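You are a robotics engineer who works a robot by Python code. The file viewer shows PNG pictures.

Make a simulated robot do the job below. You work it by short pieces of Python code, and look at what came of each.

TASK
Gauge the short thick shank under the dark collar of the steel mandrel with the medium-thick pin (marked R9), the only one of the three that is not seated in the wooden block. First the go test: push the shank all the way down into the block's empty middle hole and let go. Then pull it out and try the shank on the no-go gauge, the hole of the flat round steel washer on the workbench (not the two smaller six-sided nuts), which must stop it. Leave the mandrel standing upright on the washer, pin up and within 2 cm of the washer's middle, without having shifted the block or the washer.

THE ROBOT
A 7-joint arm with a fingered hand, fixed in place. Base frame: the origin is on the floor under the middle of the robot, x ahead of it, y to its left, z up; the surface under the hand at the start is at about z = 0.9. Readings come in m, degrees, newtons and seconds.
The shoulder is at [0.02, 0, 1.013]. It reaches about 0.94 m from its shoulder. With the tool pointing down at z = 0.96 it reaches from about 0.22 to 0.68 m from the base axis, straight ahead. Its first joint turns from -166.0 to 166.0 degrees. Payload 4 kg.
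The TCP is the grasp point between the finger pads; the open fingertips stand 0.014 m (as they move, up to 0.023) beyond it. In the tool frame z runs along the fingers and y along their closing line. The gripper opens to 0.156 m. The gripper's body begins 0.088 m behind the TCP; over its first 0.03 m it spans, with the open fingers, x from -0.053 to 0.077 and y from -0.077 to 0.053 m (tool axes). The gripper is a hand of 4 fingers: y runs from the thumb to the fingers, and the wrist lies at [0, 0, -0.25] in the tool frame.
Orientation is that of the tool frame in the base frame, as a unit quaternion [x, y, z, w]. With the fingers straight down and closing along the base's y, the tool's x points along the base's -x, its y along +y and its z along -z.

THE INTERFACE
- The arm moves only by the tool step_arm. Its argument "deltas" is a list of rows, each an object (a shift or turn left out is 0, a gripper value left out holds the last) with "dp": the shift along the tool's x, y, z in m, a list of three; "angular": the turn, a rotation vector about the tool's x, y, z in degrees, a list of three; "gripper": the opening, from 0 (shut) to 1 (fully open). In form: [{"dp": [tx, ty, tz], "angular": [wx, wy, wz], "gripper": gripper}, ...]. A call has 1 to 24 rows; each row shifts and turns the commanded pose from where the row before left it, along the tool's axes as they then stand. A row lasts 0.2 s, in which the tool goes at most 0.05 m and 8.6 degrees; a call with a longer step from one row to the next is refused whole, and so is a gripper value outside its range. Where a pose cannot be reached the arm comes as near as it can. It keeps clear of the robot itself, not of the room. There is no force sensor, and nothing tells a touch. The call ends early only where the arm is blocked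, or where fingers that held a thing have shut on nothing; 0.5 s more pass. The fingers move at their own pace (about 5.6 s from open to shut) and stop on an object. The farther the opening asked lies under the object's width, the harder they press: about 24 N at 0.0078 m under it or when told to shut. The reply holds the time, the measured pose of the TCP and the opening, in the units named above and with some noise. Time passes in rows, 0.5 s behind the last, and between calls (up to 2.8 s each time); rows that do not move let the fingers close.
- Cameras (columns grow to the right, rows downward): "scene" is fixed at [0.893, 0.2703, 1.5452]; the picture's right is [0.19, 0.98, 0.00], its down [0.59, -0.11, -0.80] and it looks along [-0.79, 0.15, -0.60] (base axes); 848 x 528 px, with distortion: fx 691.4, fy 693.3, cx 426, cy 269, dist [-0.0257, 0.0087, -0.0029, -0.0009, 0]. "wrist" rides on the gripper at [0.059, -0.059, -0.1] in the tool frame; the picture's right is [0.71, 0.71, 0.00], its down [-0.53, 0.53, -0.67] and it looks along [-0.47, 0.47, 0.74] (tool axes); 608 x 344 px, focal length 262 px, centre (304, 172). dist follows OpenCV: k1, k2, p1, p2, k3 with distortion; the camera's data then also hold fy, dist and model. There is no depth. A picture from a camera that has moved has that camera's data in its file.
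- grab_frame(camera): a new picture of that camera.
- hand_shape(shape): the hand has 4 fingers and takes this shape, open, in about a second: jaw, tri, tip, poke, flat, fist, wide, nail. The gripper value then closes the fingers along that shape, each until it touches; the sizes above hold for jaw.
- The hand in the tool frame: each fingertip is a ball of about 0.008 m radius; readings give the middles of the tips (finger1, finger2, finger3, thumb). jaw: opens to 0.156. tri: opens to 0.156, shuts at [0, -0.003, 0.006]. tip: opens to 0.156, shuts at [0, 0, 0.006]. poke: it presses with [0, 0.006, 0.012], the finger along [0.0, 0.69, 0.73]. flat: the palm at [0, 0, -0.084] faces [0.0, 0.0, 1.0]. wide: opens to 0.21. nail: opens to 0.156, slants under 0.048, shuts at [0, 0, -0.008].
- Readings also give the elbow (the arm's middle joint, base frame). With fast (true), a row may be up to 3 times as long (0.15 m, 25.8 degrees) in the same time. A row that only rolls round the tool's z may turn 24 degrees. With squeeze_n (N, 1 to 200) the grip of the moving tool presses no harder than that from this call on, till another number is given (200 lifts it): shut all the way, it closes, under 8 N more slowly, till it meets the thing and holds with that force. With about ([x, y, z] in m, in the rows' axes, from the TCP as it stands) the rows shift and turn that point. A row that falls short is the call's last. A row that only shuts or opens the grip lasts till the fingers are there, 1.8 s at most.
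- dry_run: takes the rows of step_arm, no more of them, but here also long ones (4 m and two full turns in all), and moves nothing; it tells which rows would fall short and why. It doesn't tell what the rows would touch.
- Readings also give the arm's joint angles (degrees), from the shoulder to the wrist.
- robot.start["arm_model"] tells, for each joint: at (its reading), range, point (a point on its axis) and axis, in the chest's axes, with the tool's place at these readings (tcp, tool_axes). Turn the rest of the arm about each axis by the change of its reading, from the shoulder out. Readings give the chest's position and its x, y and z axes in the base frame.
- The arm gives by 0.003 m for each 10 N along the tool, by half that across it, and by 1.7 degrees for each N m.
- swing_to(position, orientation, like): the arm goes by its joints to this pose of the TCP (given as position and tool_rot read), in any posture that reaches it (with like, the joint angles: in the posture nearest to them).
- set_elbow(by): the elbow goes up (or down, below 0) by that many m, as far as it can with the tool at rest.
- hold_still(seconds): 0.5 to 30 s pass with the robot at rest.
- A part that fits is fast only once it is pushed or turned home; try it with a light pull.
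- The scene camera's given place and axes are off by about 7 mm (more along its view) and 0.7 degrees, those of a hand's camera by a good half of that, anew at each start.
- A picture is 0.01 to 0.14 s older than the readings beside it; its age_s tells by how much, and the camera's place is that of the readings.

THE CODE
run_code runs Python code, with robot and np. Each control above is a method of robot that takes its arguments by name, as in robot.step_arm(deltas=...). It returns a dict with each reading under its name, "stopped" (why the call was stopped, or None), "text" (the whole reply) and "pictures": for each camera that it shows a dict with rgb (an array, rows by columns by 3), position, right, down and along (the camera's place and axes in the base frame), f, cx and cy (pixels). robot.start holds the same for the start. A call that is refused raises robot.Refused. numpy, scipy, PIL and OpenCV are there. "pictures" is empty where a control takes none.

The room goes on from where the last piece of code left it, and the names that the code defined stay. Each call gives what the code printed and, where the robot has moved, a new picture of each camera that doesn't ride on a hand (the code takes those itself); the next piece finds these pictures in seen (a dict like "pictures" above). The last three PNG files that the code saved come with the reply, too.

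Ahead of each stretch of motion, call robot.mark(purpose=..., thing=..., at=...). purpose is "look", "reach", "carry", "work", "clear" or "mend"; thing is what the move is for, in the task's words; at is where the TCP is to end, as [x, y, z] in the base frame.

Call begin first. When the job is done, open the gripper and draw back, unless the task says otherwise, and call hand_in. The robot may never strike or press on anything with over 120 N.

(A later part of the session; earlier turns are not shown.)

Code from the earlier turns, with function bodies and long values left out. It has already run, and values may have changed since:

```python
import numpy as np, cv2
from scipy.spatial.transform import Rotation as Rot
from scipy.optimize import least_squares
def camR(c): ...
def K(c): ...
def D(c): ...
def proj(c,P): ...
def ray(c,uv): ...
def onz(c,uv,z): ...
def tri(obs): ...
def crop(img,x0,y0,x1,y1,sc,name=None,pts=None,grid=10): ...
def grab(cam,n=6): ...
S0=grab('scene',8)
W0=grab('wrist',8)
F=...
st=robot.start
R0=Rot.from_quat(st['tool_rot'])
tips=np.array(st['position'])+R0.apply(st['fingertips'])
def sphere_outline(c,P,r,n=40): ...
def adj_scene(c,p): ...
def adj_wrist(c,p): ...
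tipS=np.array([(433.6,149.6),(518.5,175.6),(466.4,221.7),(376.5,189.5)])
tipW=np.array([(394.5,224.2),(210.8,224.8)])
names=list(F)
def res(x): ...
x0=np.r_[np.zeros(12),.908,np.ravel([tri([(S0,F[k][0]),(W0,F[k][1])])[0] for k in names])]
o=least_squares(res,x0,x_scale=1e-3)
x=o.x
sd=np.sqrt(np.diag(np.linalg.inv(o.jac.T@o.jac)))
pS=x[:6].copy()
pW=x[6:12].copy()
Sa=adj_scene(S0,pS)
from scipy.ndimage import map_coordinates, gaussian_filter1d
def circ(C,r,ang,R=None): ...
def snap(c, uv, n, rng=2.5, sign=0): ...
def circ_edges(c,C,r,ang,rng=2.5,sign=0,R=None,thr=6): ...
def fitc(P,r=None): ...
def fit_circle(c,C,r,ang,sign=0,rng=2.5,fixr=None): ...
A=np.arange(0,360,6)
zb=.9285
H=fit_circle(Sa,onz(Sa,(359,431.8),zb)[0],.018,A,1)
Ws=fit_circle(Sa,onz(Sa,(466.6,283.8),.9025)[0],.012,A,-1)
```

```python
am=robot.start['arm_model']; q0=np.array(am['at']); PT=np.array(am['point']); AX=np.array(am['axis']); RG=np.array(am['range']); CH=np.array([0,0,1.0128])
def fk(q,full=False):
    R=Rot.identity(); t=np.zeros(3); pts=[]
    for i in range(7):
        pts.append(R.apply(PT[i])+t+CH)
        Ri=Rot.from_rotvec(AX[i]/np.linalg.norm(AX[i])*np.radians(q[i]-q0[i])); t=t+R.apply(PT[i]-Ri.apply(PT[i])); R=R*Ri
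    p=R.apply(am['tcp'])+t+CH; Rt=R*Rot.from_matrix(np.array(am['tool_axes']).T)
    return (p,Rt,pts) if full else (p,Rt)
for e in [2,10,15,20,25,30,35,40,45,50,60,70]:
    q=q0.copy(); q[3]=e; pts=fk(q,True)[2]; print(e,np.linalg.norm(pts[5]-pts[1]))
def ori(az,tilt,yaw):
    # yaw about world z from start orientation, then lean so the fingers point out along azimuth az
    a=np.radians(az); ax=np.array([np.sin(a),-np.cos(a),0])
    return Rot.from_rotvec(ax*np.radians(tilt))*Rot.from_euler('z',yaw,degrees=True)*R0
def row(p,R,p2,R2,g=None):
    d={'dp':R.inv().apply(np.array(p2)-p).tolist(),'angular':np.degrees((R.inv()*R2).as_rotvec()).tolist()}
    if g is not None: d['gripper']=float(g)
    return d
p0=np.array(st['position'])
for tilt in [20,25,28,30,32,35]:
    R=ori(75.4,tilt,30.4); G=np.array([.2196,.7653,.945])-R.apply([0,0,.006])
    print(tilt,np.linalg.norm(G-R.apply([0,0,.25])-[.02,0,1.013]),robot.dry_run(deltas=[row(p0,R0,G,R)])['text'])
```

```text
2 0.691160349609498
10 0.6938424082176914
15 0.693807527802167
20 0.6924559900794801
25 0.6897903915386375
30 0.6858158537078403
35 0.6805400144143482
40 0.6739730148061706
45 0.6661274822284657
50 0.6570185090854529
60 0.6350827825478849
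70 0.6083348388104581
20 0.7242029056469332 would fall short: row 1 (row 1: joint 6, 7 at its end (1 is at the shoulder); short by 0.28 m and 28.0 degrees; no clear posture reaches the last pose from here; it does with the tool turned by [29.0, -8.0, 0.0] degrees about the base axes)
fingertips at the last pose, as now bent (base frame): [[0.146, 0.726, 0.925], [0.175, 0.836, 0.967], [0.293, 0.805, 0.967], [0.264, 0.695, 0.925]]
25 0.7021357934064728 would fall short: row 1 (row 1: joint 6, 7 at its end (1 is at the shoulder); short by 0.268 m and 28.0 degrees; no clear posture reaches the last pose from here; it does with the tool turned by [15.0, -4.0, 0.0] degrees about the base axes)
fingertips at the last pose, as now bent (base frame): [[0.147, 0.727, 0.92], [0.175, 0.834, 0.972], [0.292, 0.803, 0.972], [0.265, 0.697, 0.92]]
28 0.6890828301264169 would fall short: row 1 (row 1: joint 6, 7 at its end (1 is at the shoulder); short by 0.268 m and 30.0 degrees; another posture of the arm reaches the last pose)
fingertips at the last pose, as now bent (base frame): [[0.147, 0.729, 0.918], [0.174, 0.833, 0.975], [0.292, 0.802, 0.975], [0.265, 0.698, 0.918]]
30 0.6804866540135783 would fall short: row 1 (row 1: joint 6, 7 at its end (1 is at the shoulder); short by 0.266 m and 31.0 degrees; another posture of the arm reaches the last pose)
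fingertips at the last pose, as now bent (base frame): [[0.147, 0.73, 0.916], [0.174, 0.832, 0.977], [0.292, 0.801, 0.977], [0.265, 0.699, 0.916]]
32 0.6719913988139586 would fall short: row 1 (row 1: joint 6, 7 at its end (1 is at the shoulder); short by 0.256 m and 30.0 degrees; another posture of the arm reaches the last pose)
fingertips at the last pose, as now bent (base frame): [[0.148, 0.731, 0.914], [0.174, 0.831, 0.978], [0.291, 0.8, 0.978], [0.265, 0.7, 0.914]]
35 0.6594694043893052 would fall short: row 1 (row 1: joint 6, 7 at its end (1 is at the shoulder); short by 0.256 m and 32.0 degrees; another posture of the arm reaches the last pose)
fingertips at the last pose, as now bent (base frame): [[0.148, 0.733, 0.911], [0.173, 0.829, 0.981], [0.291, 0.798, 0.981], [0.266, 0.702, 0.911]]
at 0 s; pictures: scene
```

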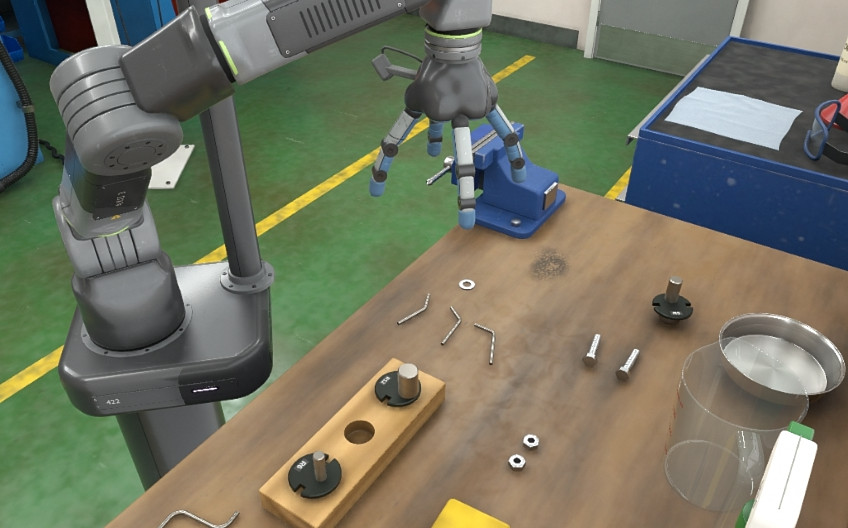

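```python
from scipy.spatial.transform import Slerp
print('bowl',onz(Sa,[(720,340),(845,375),(770,314),(800,397)],.94))
print('beaker',onz(Sa,[(712,475)],.9),'vise base',onz(Sa,[(525,238),(566,203),(470,222)],.9))
print('vise handle',[onz(Sa,[(429,181),(449,160)],z) for z in (.95,.97)], 'vise top',onz(Sa,[(484,156),(523,125)],1.02))
class St: pass
cur=St(); cur.p=p0.copy(); cur.R=R0; cur.g=1.0; log=[]
def ease(n): 
    t=np.arange(1,n+1)/n; return (1-np.cos(np.pi*t))/2
def bez(P,s):
    P=[np.array(p,float) for p in P]
    while len(P)>1: P=[(1-s)*a+s*b for a,b in zip(P[:-1],P[1:])]
    return P[0]
def mkrows(poses):
    p,R=cur.p,cur.R; rows=[]
    for q in poses:
        rows.append(row(p,R,q[0],q[1],q[2] if len(q)>2 else None)); p,R=np.array(q[0]),q[1]
    return rows
def curve(ctrl,R2,n,g=None,p=None,R=None):
    p=cur.p if p is None else p; R=cur.R if R is None else R
    sl=Slerp([0,1],Rot.concatenate([R,R2]))
    return [(bez([p]+list(ctrl),s),sl(min(s,1)),g) for s in ease(n)]
def stats(rows): return max(np.linalg.norm(r['dp']) for r in rows),max(np.linalg.norm(r['angular']) for r in rows)
def go(poses,**kw):
    rows=mkrows(poses); r=robot.step_arm(deltas=rows,**kw)
    cur.p=np.array(poses[-1][0]); cur.R=poses[-1][1]; cur.r=r; log.append(r)
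    print(r['text']); print('stopped',r['stopped'],'err mm',(np.array(r['position'])-cur.p)*1e3,'deg',np.degrees((Rot.from_quat(r['tool_rot'])*cur.R.inv()).as_rotvec()))
    return r
Rg=ori(75.4,29,-59.6); pin=np.array([.2196,.7653,.9595])
G=pin-[0,0,.013]-Rg.apply([0,0,.006])
Pre=G-Rg.apply([0,0,.05])+[0,0,.005]
poses=curve([Pre-Rg.apply([0,0,.09])],Rg,1) 
poses=curve([Pre-Rg.apply([0,0,.09]),Pre],Rg,20,g=.33)
rows=mkrows(poses); print(G,Pre,stats(rows)); print(robot.dry_run(deltas=mkrows(poses+[(G,Rg),(G+[0,0,.02],Rg),(np.array([.366,.31,1.02]),ori(45,29,-90)),(np.array([.366,.31,.96]),ori(45,29,-90))])))
```

```text
bowl [[0.3272 0.7765 0.94  ]
 [0.4155 0.8948 0.94  ]
 [0.2938 0.8708 0.94  ]
 [0.4363 0.8179 0.94  ]]
beaker [[0.4906 0.6838 0.9   ]] vise base [[ 0.0001  0.6222  0.9   ]
 [-0.0914  0.7282  0.9   ]
 [-0.0642  0.5447  0.9   ]]
vise handle [array([[-0.1287,  0.486 ,  0.95  ],
       [-0.1963,  0.5369,  0.95  ]]), array([[-0.0943,  0.4789,  0.97  ],
       [-0.1596,  0.528 ,  0.97  ]])] vise top [[-0.0706  0.5644  1.02  ]
 [-0.169   0.6619  1.02  ]]
[0.2189 0.7625 0.9517] [0.2128 0.739  1.0005] (np.float64(0.028915539531839035), np.float64(5.1383512962498745))
{'stopped': None, 'text': 'every row is in reach\nfingertips at the last pose, as now bent (base frame): [[0.362, 0.393, 0.985], [0.448, 0.307, 0.985], [0.373, 0.232, 0.926], [0.287, 0.318, 0.926]]', 'every row is in reach': '', 'fingertips at the last pose, as now bent (base frame)': [[0.362, 0.393, 0.985], [0.448, 0.307, 0.985], [0.373, 0.232, 0.926], [0.287, 0.318, 0.926]], 'pictures': {}}
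at 0 s; pictures: scene
```

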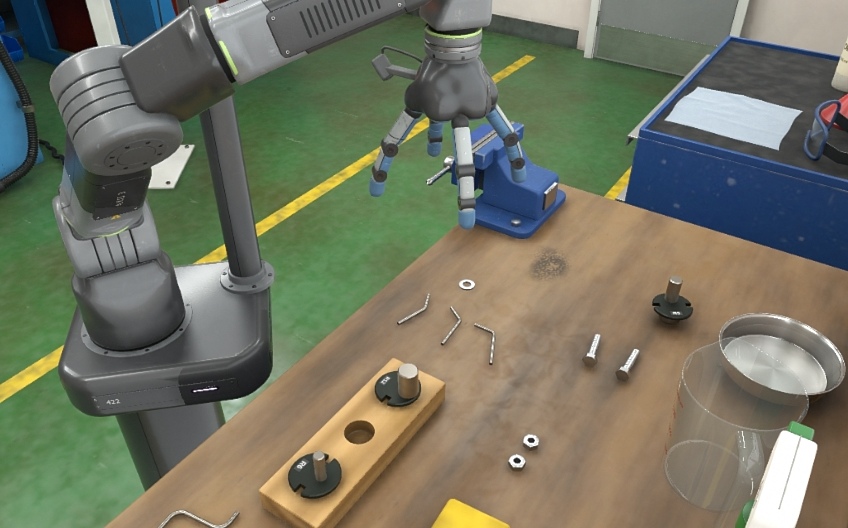

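```python
robot.mark(purpose='reach',thing='steel mandrel with the medium-thick pin (R9)',at=G.tolist())
r=go(curve([Pre-Rg.apply([0,0,.09]),Pre],Rg,20,g=.29))
S1=grab('scene',8); W1=grab('wrist',8); r1=r
print({k:W1[k] for k in ['position','right','down','along']})
crop(W1['rgb'],0,0,608,344,2,'a.png',grid=50)
crop(S1['rgb'],600,190,730,335,7,'b.png');
```

```text
time: 4.5
position: [0.2131, 0.739, 1.0022]
tool_rot: [0.482, 0.839, 0.242, -0.065]
width: 0.0446
shape: jaw
fingertips: [[0.0309, 0.0, 0.0056], [0.0, 0.0296, 0.0057], [-0.0301, 0.0, 0.0058], [-0.0002, -0.0304, 0.006]]
joint angles: [-55.7, 63.2, 68.2, 38.6, 114.8, -70.6, -118.0]
elbow: [0.1596, 0.2675, 1.146]
joints allow a turn about the tool's z of: [300.0, -50.0]
chest position: [-0.0002, -0.0009, 1.0128]
chest axes: [[1.0, 0.0, 0.0], [0.0, 1.0, 0.0], [0.0, 0.0, 1.0]]
stopped None err mm [ 0.3435 -0.0273  1.7213] deg [ 0.0256 -0.0511 -0.1653]
{'position': array([0.1188, 0.7155, 1.0894]), 'right': array([0.2213, 0.8464, 0.4844]), 'down': array([ 0.6351, -0.502 ,  0.5871]), 'along': array([ 0.7401,  0.1777, -0.6487])}
at 4 s; pictures: scene, a.png, b.png
```

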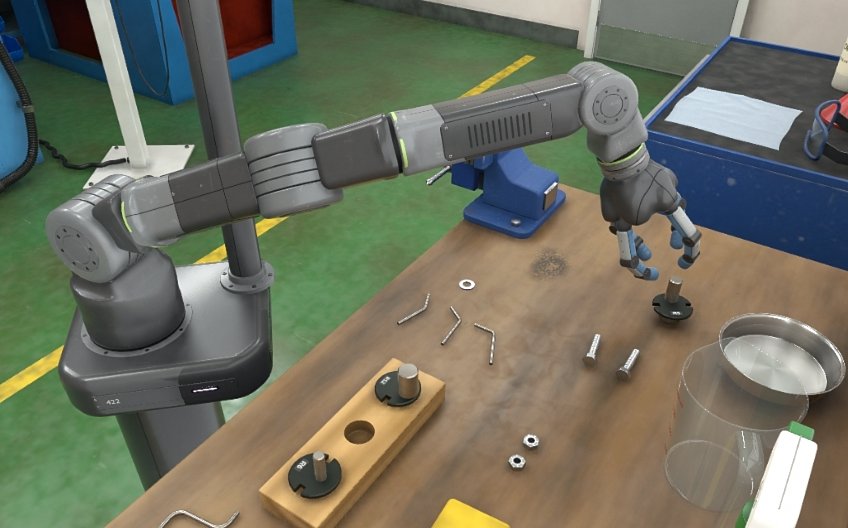

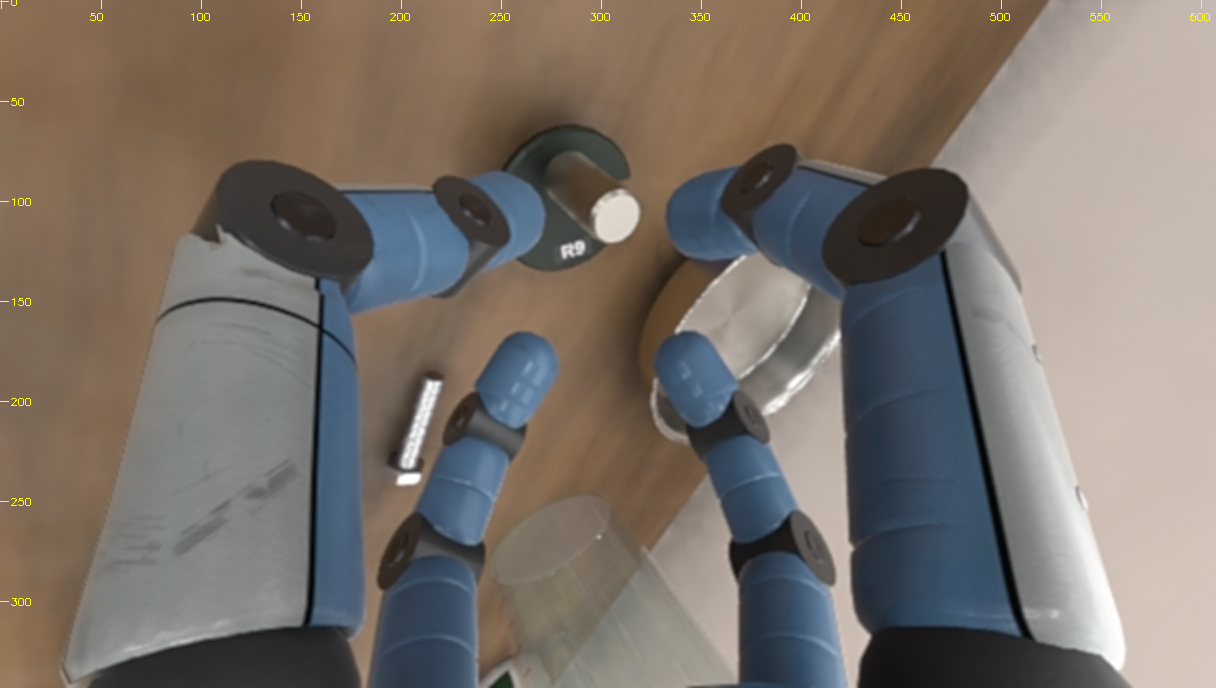

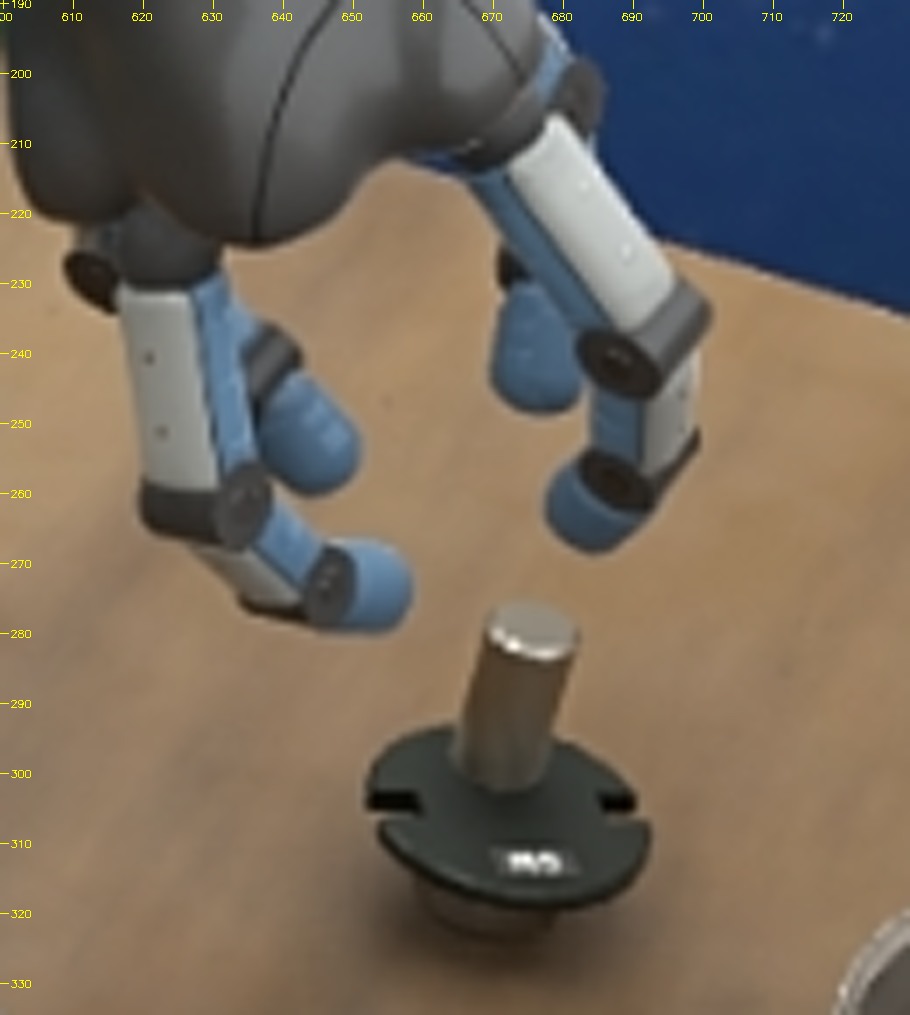

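```python
# tool pose from wrist camera's reported pose (more digits than tool_rot)
def toolpose_raw(r): return np.array(r['position']),Rot.from_quat(r['tool_rot'])
for W,r in [(W0,st),(W1,r1)]:
    p,R=toolpose_raw(r); print(R.inv().apply(W['position']-p),R.inv().apply(camR(W)).ravel())
def tipsw(r): 
    p,R=toolpose_raw(r); return p+R.apply(r['fingertips'])
t1=tipsw(r1); Sa1=adj_scene(S1,pS); Wa1=adj_wrist(W1,pW)
def mand_pts(c,C,pinxy,zt=.9595):
    A=np.arange(0,360,8)
    return np.vstack([proj(c,circ([*pinxy,zt],.009,A[::2])),proj(c,circ([*C,zt-.036],.028,A)),proj(c,circ([*C,.9],.016,A[::2]))])
crop(W1['rgb'],190,50,400,250,5,'a.png',pts=np.vstack([sphere_outline(Wa1,t,.008) for t in t1]+[mand_pts(Wa1,(.232,.762),pin[:2])]))
crop(S1['rgb'],620,220,710,335,10,'b.png',pts=np.vstack([sphere_outline(Sa1,t,.008,20) for t in t1]+[mand_pts(Sa1,(.232,.762),pin[:2])]))
crop(W1['rgb'],240,50,340,145,11,'c.png',grid=5);
```

```text
[ 0.0588 -0.0583 -0.101 ] [ 0.7084  0.7058 -0.0002 -0.5252  0.527  -0.6682 -0.4715  0.4735  0.744 ]
[ 0.0612 -0.0592 -0.099 ] [ 0.7081  0.7061  0.0012 -0.5238  0.5263 -0.6698 -0.4736  0.4737  0.7425]
at 4 s; pictures: a.png, b.png, c.png
```

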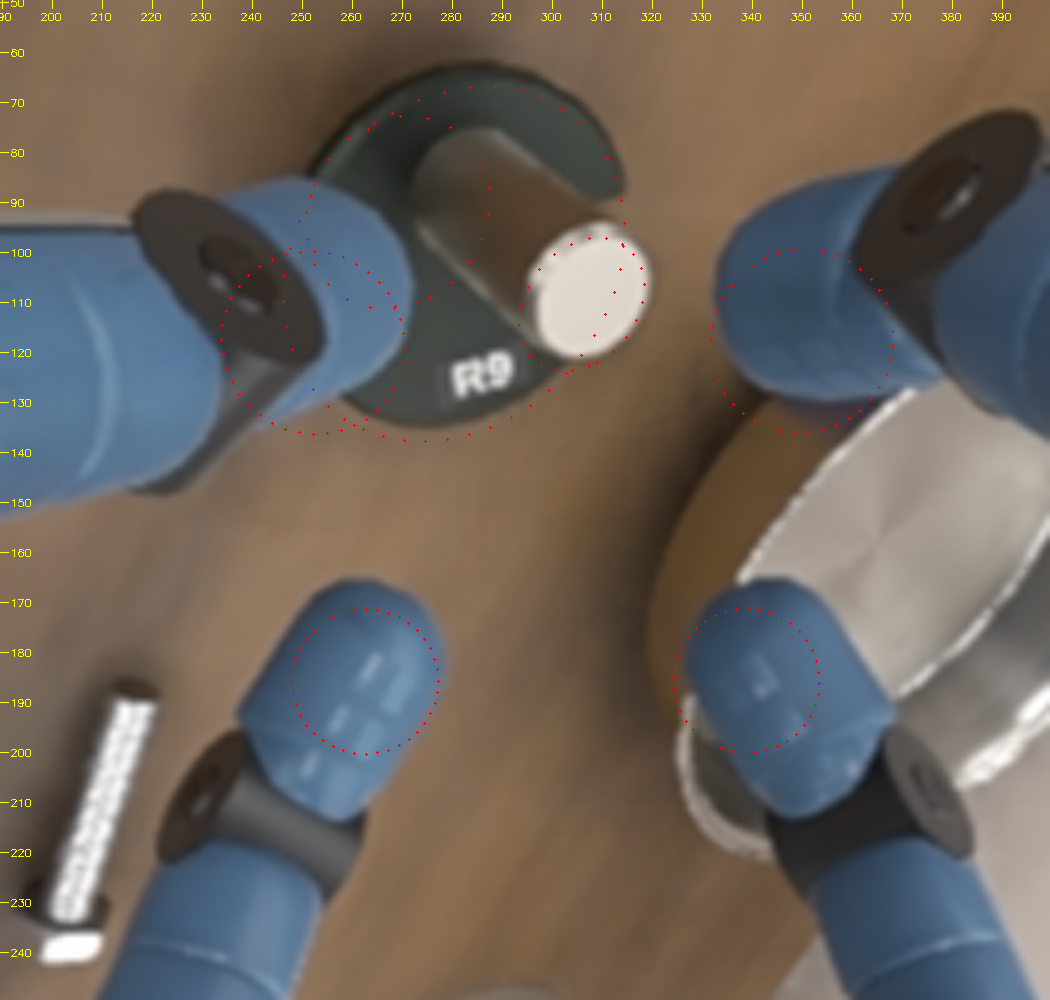

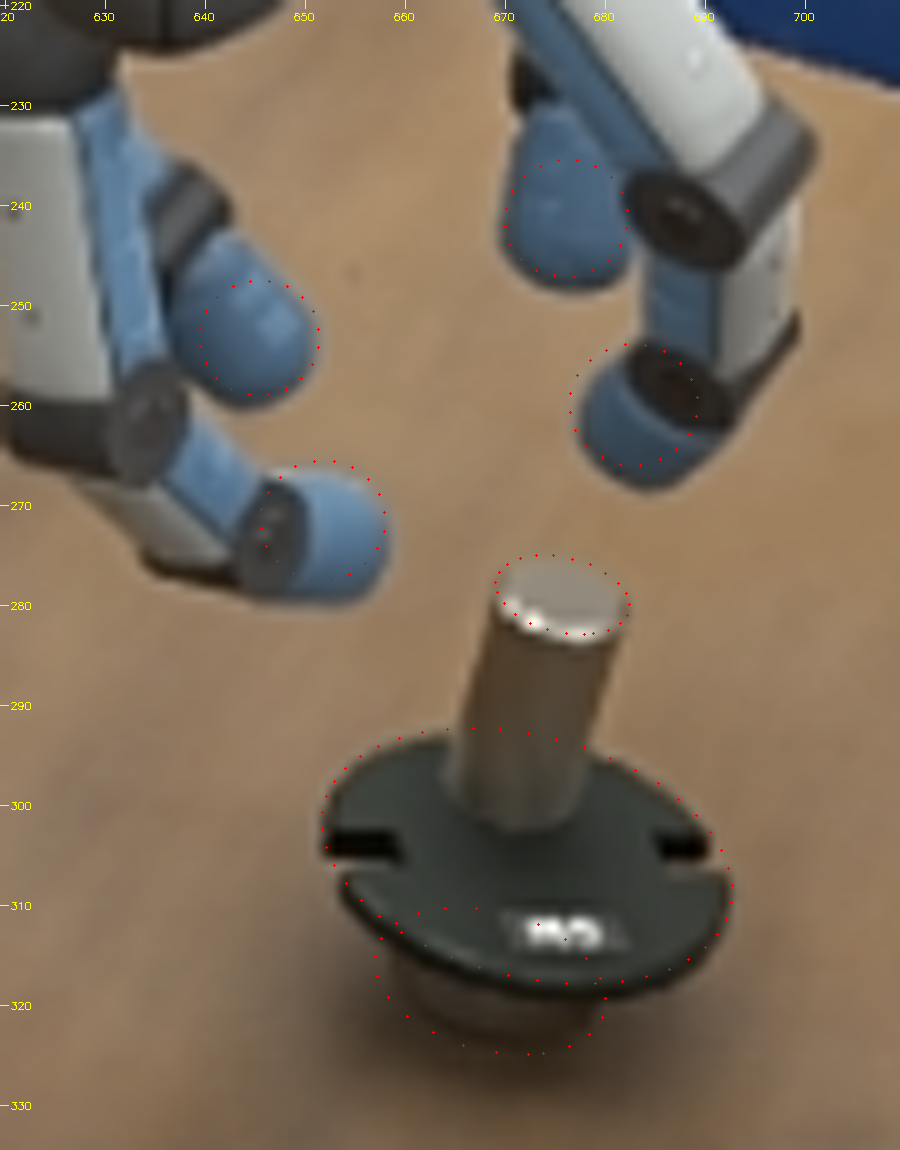

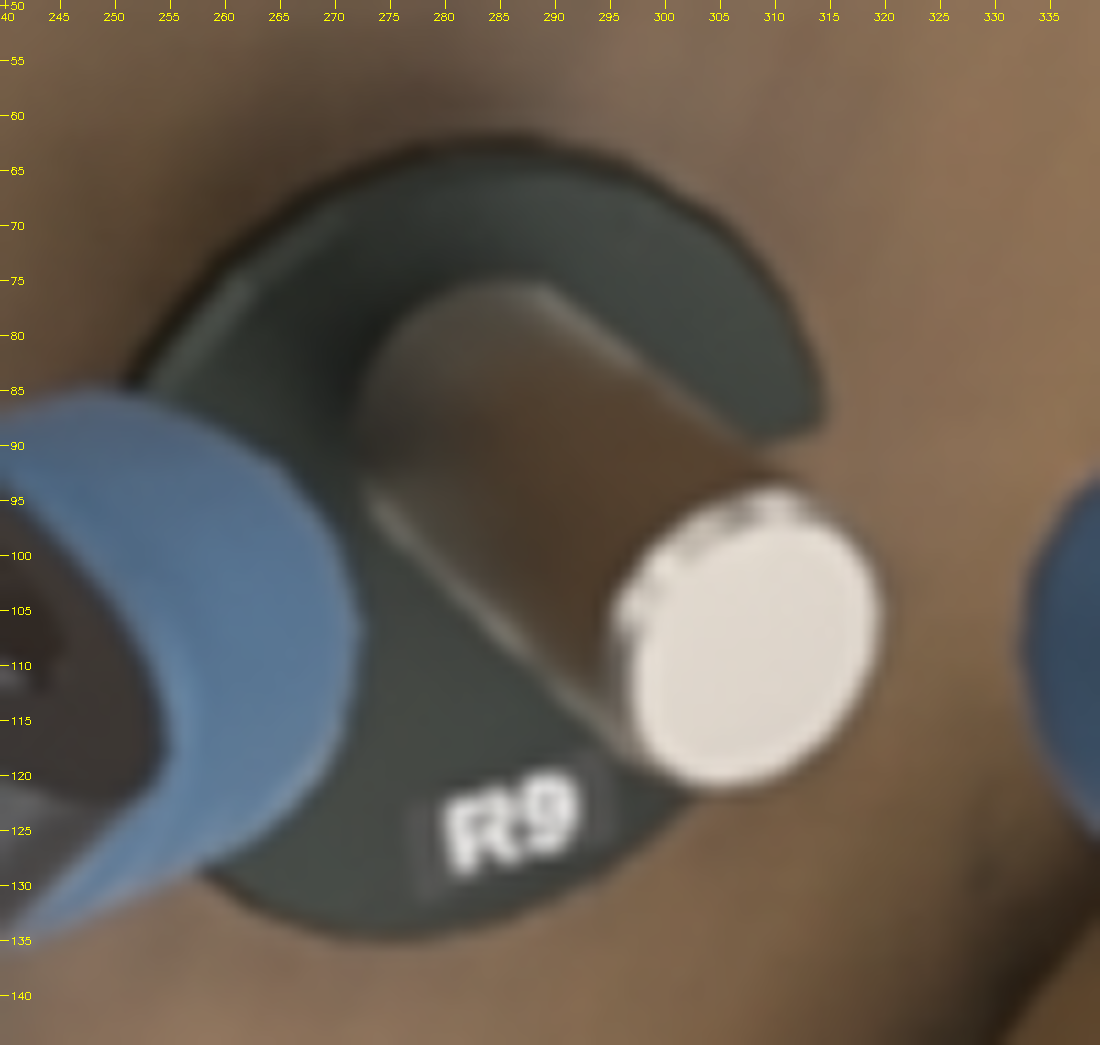

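```python
CT=R0.inv().apply(W0['position']-(np.array(am['tcp'])+[0,0,1.013])); MT=Rot.from_matrix(np.array(am['tool_axes']).T).inv().apply(camR(W0)); print(CT,MT)
def toolpose(W):
    R=Rot.from_matrix(camR(W).T@MT); return W['position']-R.apply(CT),R
p,R=toolpose(W1); print(p,(p-cur.p)*1e3,np.degrees((R*cur.R.inv()).as_rotvec()))
print([q['position'] for q in W1['all']],[q['age_s'] for q in W1['all']])
def tipsw(W,r):
    p,R=toolpose(W); return p+R.apply(r['fingertips'])
t1=tipsw(W1,r1)
crop(W1['rgb'],190,50,400,250,5,'a.png',pts=np.vstack([sphere_outline(Wa1,t,.008) for t in t1]))
crop(S1['rgb'],620,220,710,335,10,'b.png',pts=np.vstack([sphere_outline(Sa1,t,.008,20) for t in t1]));
```

```text
[ 0.0587 -0.0585 -0.1001] [[ 0.7086  0.7056 -0.0002]
 [-0.5251  0.5271 -0.6682]
 [-0.4714  0.4736  0.744 ]]
[0.2115 0.7409 1.0019] [-1.2562  1.889   1.4649] [-0.0726 -0.1202 -0.2636]
[array([0.1188, 0.7155, 1.0894]), array([0.1188, 0.7155, 1.0894]), array([0.1188, 0.7155, 1.0894]), array([0.1188, 0.7155, 1.0894]), array([0.1188, 0.7155, 1.0894]), array([0.1188, 0.7155, 1.0894]), array([0.1188, 0.7155, 1.0894]), array([0.1188, 0.7155, 1.0894])] [0.026, 0.026, 0.026, 0.026, 0.026, 0.026, 0.026, 0.026]
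at 4 s; pictures: a.png, b.png
```

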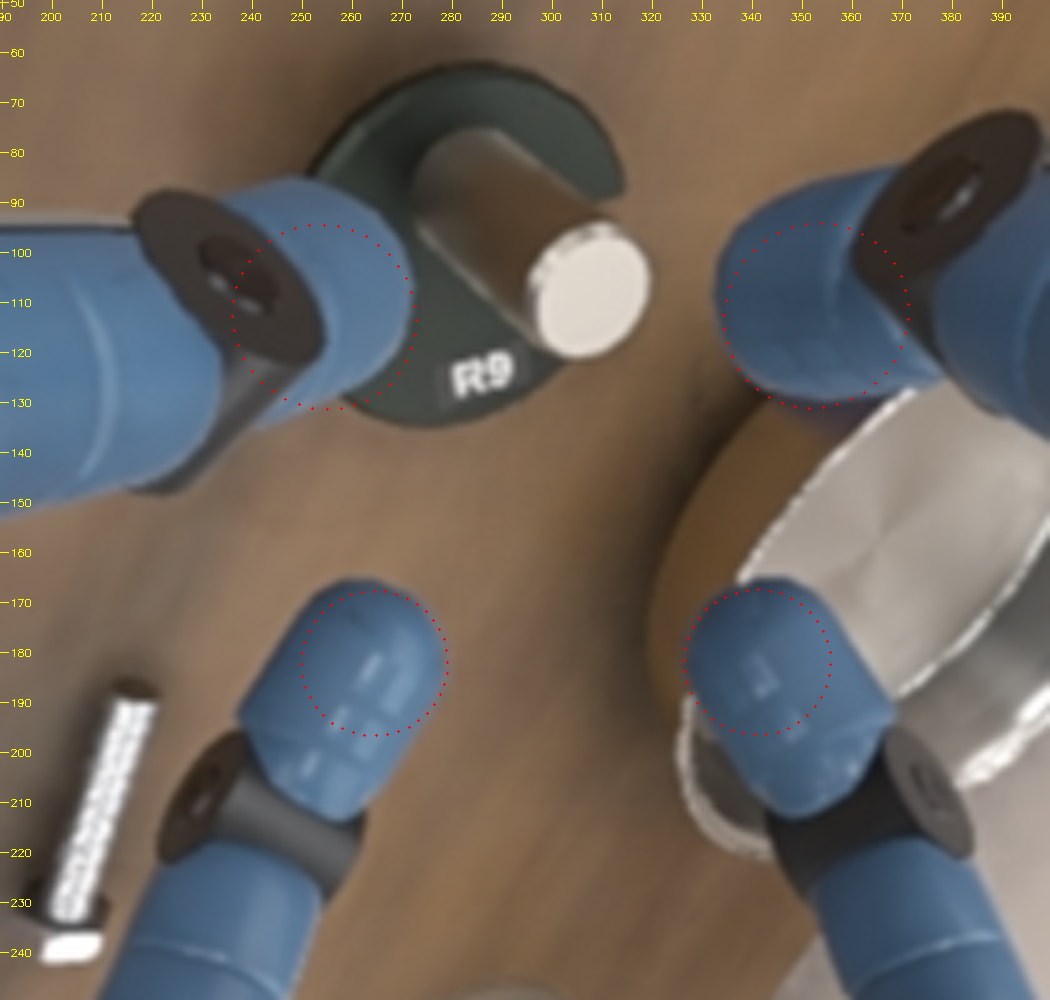

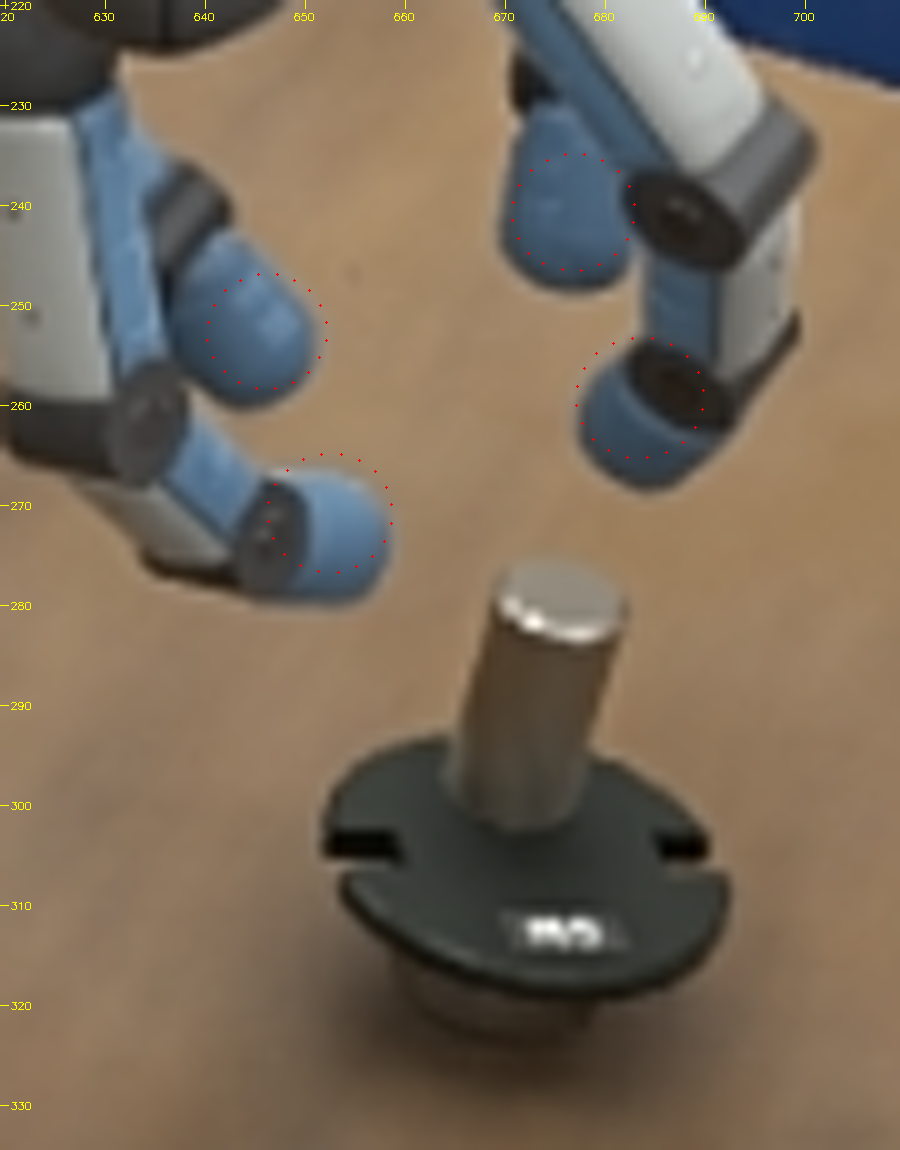

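```python
CT=np.array([.0589,-.0589,-.1]); 
MT=np.array([[.7071,.7071,0],[-.5256,.5256,-.669],[-.4731,.4731,.7433]]); u_,_,v_=np.linalg.svd(MT); MT=u_@v_
def wcam(W,p,R,pw):
    d=dict(W); d['position']=p+R.apply(CT); d['right'],d['down'],d['along']=R.apply(MT); return adj_wrist(d,pw)
def best_pose(W,r,cmd=None):
    a=toolpose(W); b=toolpose_raw(r); c=fk(np.array(r['joint angles']))
    if cmd is not None:
        for n,q in zip(('cam','read','fk'),(a,b,c)): print(n,(q[0]-cmd[0])*1e3,np.degrees((q[1]*cmd[1].inv()).as_rotvec()))
    return (a[0]+b[0]+c[0])/3,Rot.concatenate([a[1],b[1],c[1]]).mean()
FR=[dict(W=W0,S=S0,r=st,pose=best_pose(W0,st,(p0,R0))),dict(W=W1,S=S1,r=r1,pose=best_pose(W1,r1,(cur.p,cur.R)))]
def symtips(r):
    t=np.array(r['fingertips']); d=np.mean([t[0,0],t[1,1],-t[2,0],-t[3,1]]); z=t[:,2].mean(); return np.array([[d,0,z],[0,d,z],[-d,0,z],[0,-d,z]])
def ball_edges(c,cen,rad,a0,a1,rng=2.0):
    a=np.radians(np.linspace(a0,a1,12)); n=np.c_[np.cos(a),np.sin(a)]; e,s=snap(c,np.array(cen)+rad*n,n,rng); return e[s>5]
FR[0]['tipS']={0:ball_edges(S0,(433.6,149.3),6.8,30,170),2:ball_edges(S0,(466.4,221.2),8,20,170),3:ball_edges(S0,(376.5,189.2),7.3,10,170),1:ball_edges(S0,(518.5,175.3),7.3,60,170)}
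FR[0]['tipW']={1:ball_edges(W0,(396.2,224.9),14,200,310),2:ball_edges(W0,(208.9,225.9),14,230,350)}
FR[1]['tipS']={0:ball_edges(S1,(676.2,242.2),6.5,50,180),1:ball_edges(S1,(683.9,261.8),6.6,70,210),2:ball_edges(S1,(651.9,273.2),6.6,-70,80),3:ball_edges(S1,(644.4,253.8),6.5,-20,120)}
FR[1]['tipW']={0:ball_edges(W1,(353.3,108.3),21,125,230),1:ball_edges(W1,(342.3,181.2),16.3,170,300),2:ball_edges(W1,(262.8,181.6),16.3,240,370),3:ball_edges(W1,(251.4,108.8),21,-50,55)}
for f in FR: f['tips']=symtips(f['r'])
OBS={k:{'S':F[k][0],0:F[k][1]} for k in F if k!='washer'}
OBS['R9']={'S':(675.6,279.7),0:(431.4,206.6),1:(307.4,107.6)}
def raydist(c,e,P):
    d=ray(c,e); v=P-c['position']; return np.linalg.norm(np.cross(d,v),axis=1),np.linalg.norm(v)/c['f']
def BA(verbose=True):
    names=list(OBS); n=len(FR)
    def unpack(x):
        T=x[14:14+6*n].reshape(n,6); return [(f['pose'][0]+t[:3],Rot.from_rotvec(t[3:])*f['pose'][1]) for f,t in zip(FR,T)],T,x[14+6*n:].reshape(-1,3)
    def res(x):
        ps,T,P=unpack(x); s=adj_scene(S0,x[:6]); ws=[wcam(f['W'],*q,x[6:12]) for f,q in zip(FR,ps)]
        r=[x[:3]/.005,x[3:6]/np.radians(.5),x[6:9]/.003,x[9:12]/np.radians(.3),(T[:,:3]/.0006).ravel(),(T[:,3:]/np.radians(.08)).ravel()]
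        for f,(p,R),w in zip(FR,ps,ws):
            t=p+R.apply(f['tips'])
            for c,key in((s,'tipS'),(w,'tipW')):
                for i,e in f.get(key,{}).items():
                    if len(e): d,sc=raydist(c,e,t[i]); r.append((d-x[13])/np.hypot(sc*.7,.0006))
        for k,Q in zip(names,P):
            for v,uv in OBS[k].items(): r.append((proj(s if v=='S' else ws[v],Q)[0]-uv)/(.4 if v=='S' else .5))
            if k[:2] in('w1','w2','w3'): r.append([(Q[2]-x[12])/.0005])
        return np.concatenate(r)
    s=adj_scene(S0,pS); ws=[wcam(f['W'],*f['pose'],pW) for f in FR]
    x0=np.r_[pS,pW,.9025,.0088,np.zeros(6*n),np.ravel([tri([(s if v=='S' else ws[v],uv) for v,uv in OBS[k].items()])[0] for k in names])]
    o=least_squares(res,x0,x_scale=1e-3,loss='soft_l1',f_scale=2); x=o.x; sd=np.sqrt(np.diag(np.linalg.inv(o.jac.T@o.jac))); ps,T,P=unpack(x)
    if verbose:
        print('cost',o.cost,len(o.fun),'S',x[:3],np.degrees(x[3:6]),'W',x[6:9],np.degrees(x[9:12]),'zwire',x[12],'rtip',x[13]); print(T[:,:3]*1e3)
    for f,q in zip(FR,ps): f['fit']=q
    return x[:6],x[6:12],dict(zip(names,P))
pS,pW,PP=BA()
for k in ['R9','R12','R6','c1','c2']: print(k,PP[k])
print('tool - cmd',(FR[1]['fit'][0]-cur.p)*1e3,(FR[0]['fit'][0]-p0)*1e3)
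```

```text
cam [-0.1019  0.648   0.9096] [-0.036   0.052   0.1081]
read [0. 0. 0.] [0. 0. 0.]
fk [-0.0466  0.424   0.8466] [ 0.0613  0.0112 -0.0005]
cam [-0.8778  2.0868  1.6362] [-0.0627 -0.1264 -0.1289]
read [ 0.3435 -0.0273  1.7213] [ 0.0256 -0.0511 -0.1653]
fk [-1.5401  1.1017  1.0086] [-0.0617 -0.0673 -0.0578]
cost 28.106202380016448 250 S [-0.0028  0.0019 -0.0053] [ 0.4043 -0.0673 -0.4731] W [0.     0.0028 0.0052] [0.1629 0.236  0.1771] zwire 0.9050802367740165 rtip 0.008270665528369742
[[-0.2443  0.1328  0.158 ]
 [ 0.2856 -0.16   -0.0897]]
R9 [0.2194 0.765  0.9613]
R12 [0.3321 0.3682 0.9741]
R6 [0.4335 0.2587 0.9745]
c1 [0.263  0.3616 0.9302]
c2 [0.3189 0.4164 0.9303]
tool - cmd [-0.4058  0.8937  1.3656] [-0.2938  0.4901  0.7434]
at 4 s; pictures: none, as the robot has not moved
```

```python
cur.p=cur.p+[-.0003,.0007,.0011]   # start reading was noisy: rebase my record of the commanded pose
pin=PP['R9'].copy()
G=np.array([pin[0],pin[1],.9455])-Rg.apply([0,0,.0058])
poses=curve([G+[-.002,-.007,.025],G],Rg,7,g=.24)
print(robot.dry_run(deltas=mkrows(poses))['text'])
robot.mark(purpose='reach',thing='steel mandrel with the medium-thick pin (R9)',at=G.tolist())
r2=go(poses)
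S2=grab('scene',8); W2=grab('wrist',8)
pose2=best_pose(W2,r2,(cur.p,cur.R))
Sa=adj_scene(S2,pS); Wa=wcam(W2,*pose2,pW)
t=pose2[0]+pose2[1].apply(symtips(r2))
A=np.arange(0,360,12)
crop(W2['rgb'],200,60,400,240,6,'a.png',pts=np.vstack([sphere_outline(Wa,q,.0083) for q in t]+[proj(Wa,circ(pin,.009,A))]))
crop(S2['rgb'],620,230,720,335,10,'b.png',pts=np.vstack([sphere_outline(Sa,q,.0083,20) for q in t]+[proj(Sa,circ(pin,.009,A))]));
```

```text
every row is in reach
fingertips at the last pose, as now bent (base frame): [[0.204, 0.788, 0.956], [0.245, 0.777, 0.956], [0.235, 0.741, 0.935], [0.194, 0.752, 0.935]]
time: 6.2
position: [0.2193, 0.7615, 0.951]
tool_rot: [0.481, 0.84, 0.242, -0.066]
width: 0.0385
shape: jaw
fingertips: [[0.0269, 0.0, 0.0055], [0.0007, 0.0267, 0.0057], [-0.027, 0.0005, 0.0059], [-0.0002, -0.0263, 0.0067]]
joint angles: [-59.7, 69.5, 66.7, 31.6, 113.0, -67.8, -120.6]
elbow: [0.1484, 0.2842, 1.1131]
joints allow a turn about the tool's z of: [300.0, -50.0]
chest position: [-0.0002, -0.0009, 1.0128]
chest axes: [[1.0, 0.0, 0.0], [0.0, 1.0, 0.0], [0.0, 0.0, 1.0]]
stopped None err mm [ 0.6143 -0.7957  0.4272] deg [0.0605 0.01   0.0139]
cam [-1.4901  0.3972  0.0998] [ 0.0101 -0.0185 -0.0872]
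read [ 0.6143 -0.7957  0.4272] [0.0605 0.01   0.0139]
fk [ 0.4624 -0.3559  0.2089] [-0.0054 -0.1539 -0.1621]
at 6 s; pictures: scene, a.png, b.png
```

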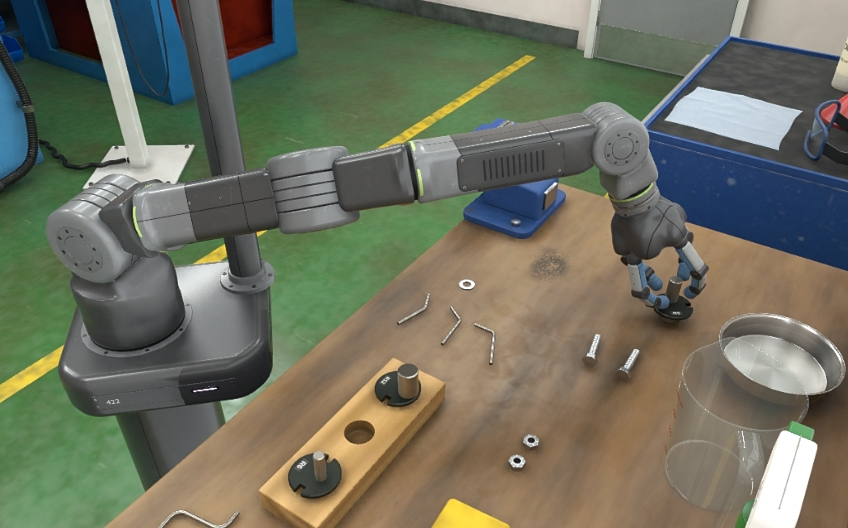

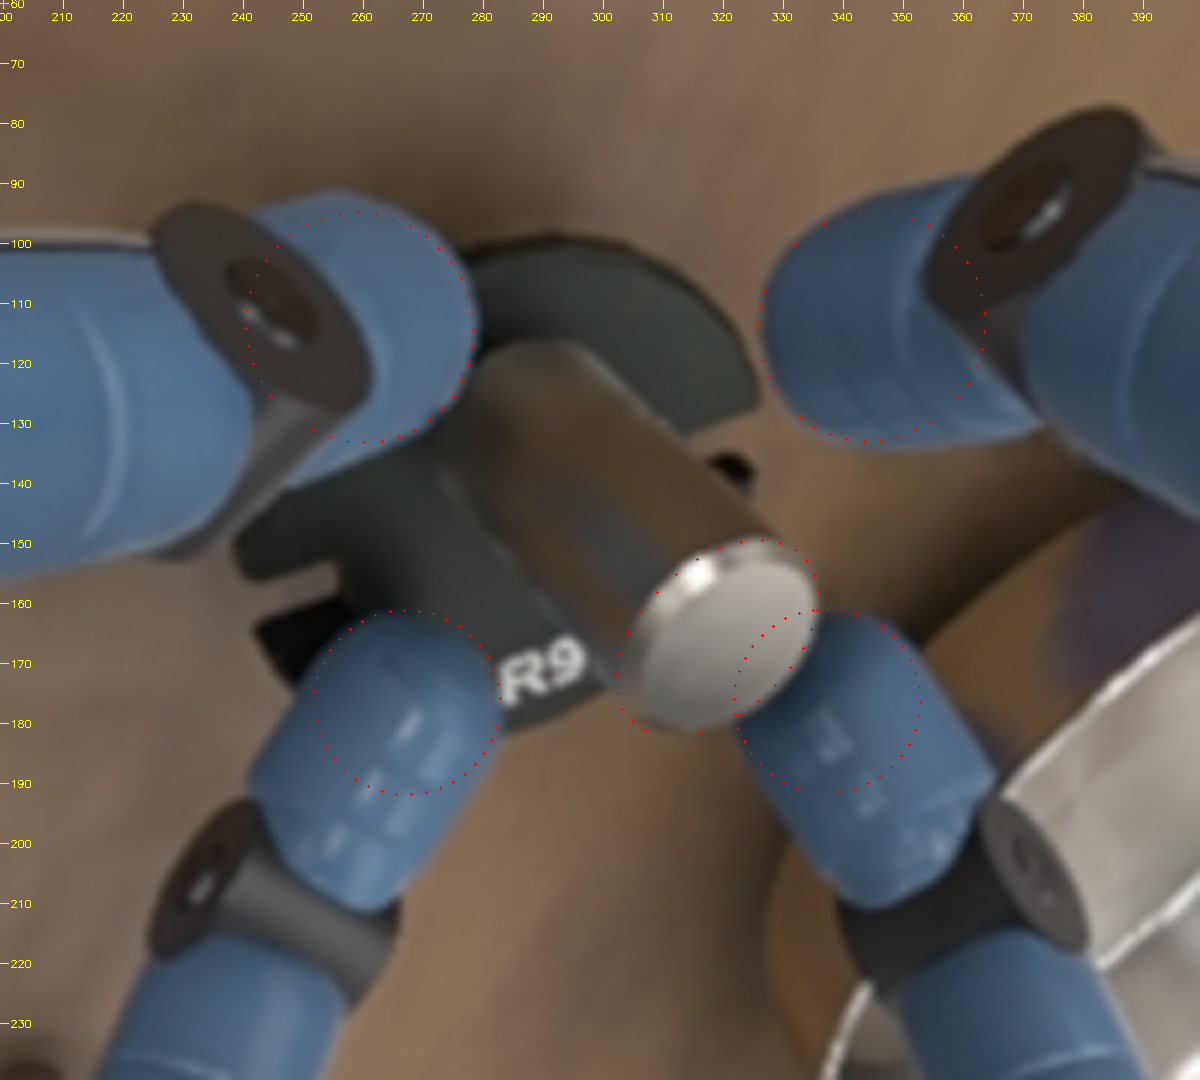

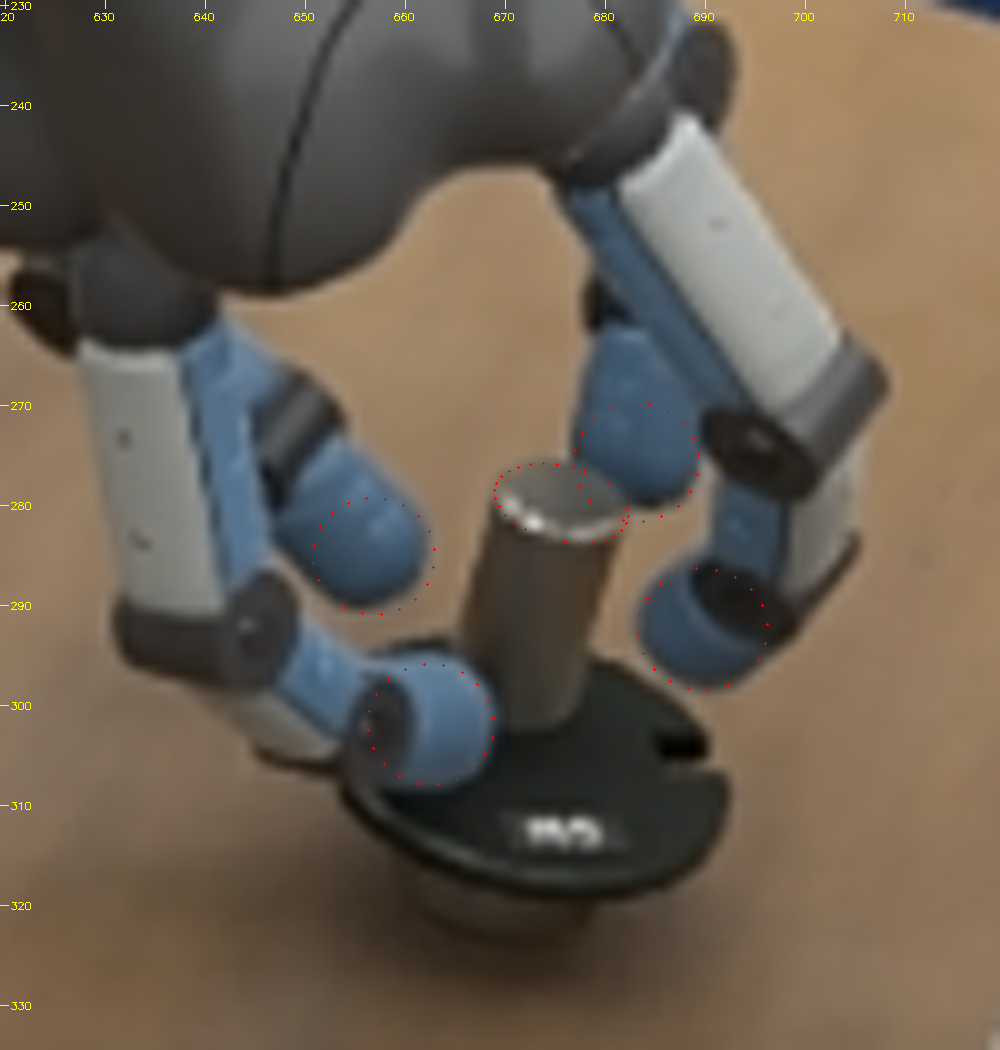

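```python
robot.mark(purpose='reach',thing='steel mandrel with the medium-thick pin (R9)',at=G.tolist())
r3=go([(G,Rg,0.0)])
S3=grab('scene',8); W3=grab('wrist',8)
pose3=best_pose(W3,r3,(cur.p,cur.R))
Sa=adj_scene(S3,pS); Wa=wcam(W3,*pose3,pW)
crop(W3['rgb'],200,60,400,240,6,'a.png',pts=proj(Wa,circ(pin,.009,A)))
crop(S3['rgb'],620,230,720,335,10,'b.png',pts=proj(Sa,circ(pin,.009,A)));
```

```text
time: 7.8
position: [0.2195, 0.7611, 0.9505]
tool_rot: [0.482, 0.84, 0.241, -0.064]
width: 0.0167
shape: jaw
fingertips: [[0.0152, 0.0, 0.005], [0.0007, 0.0154, 0.0047], [-0.0144, 0.0, 0.0048], [-0.0003, -0.0123, 0.005]]
joint angles: [-59.7, 69.5, 66.7, 31.6, 113.1, -67.9, -120.6]
elbow: [0.1484, 0.2842, 1.1131]
joints allow a turn about the tool's z of: [300.0, -50.0]
chest position: [-0.0002, -0.0009, 1.0128]
chest axes: [[1.0, 0.0, 0.0], [0.0, 1.0, 0.0], [0.0, 0.0, 1.0]]
stopped None err mm [ 0.8143 -1.1957 -0.0728] deg [-0.1535 -0.0997 -0.1302]
cam [0.348  0.4448 1.1662] [-0.0932 -0.0264 -0.1456]
read [ 0.8143 -1.1957 -0.0728] [-0.1535 -0.0997 -0.1302]
fk [ 0.0722 -0.727  -0.0453] [-0.1024 -0.051  -0.1637]
at 8 s; pictures: scene, a.png, b.png
```

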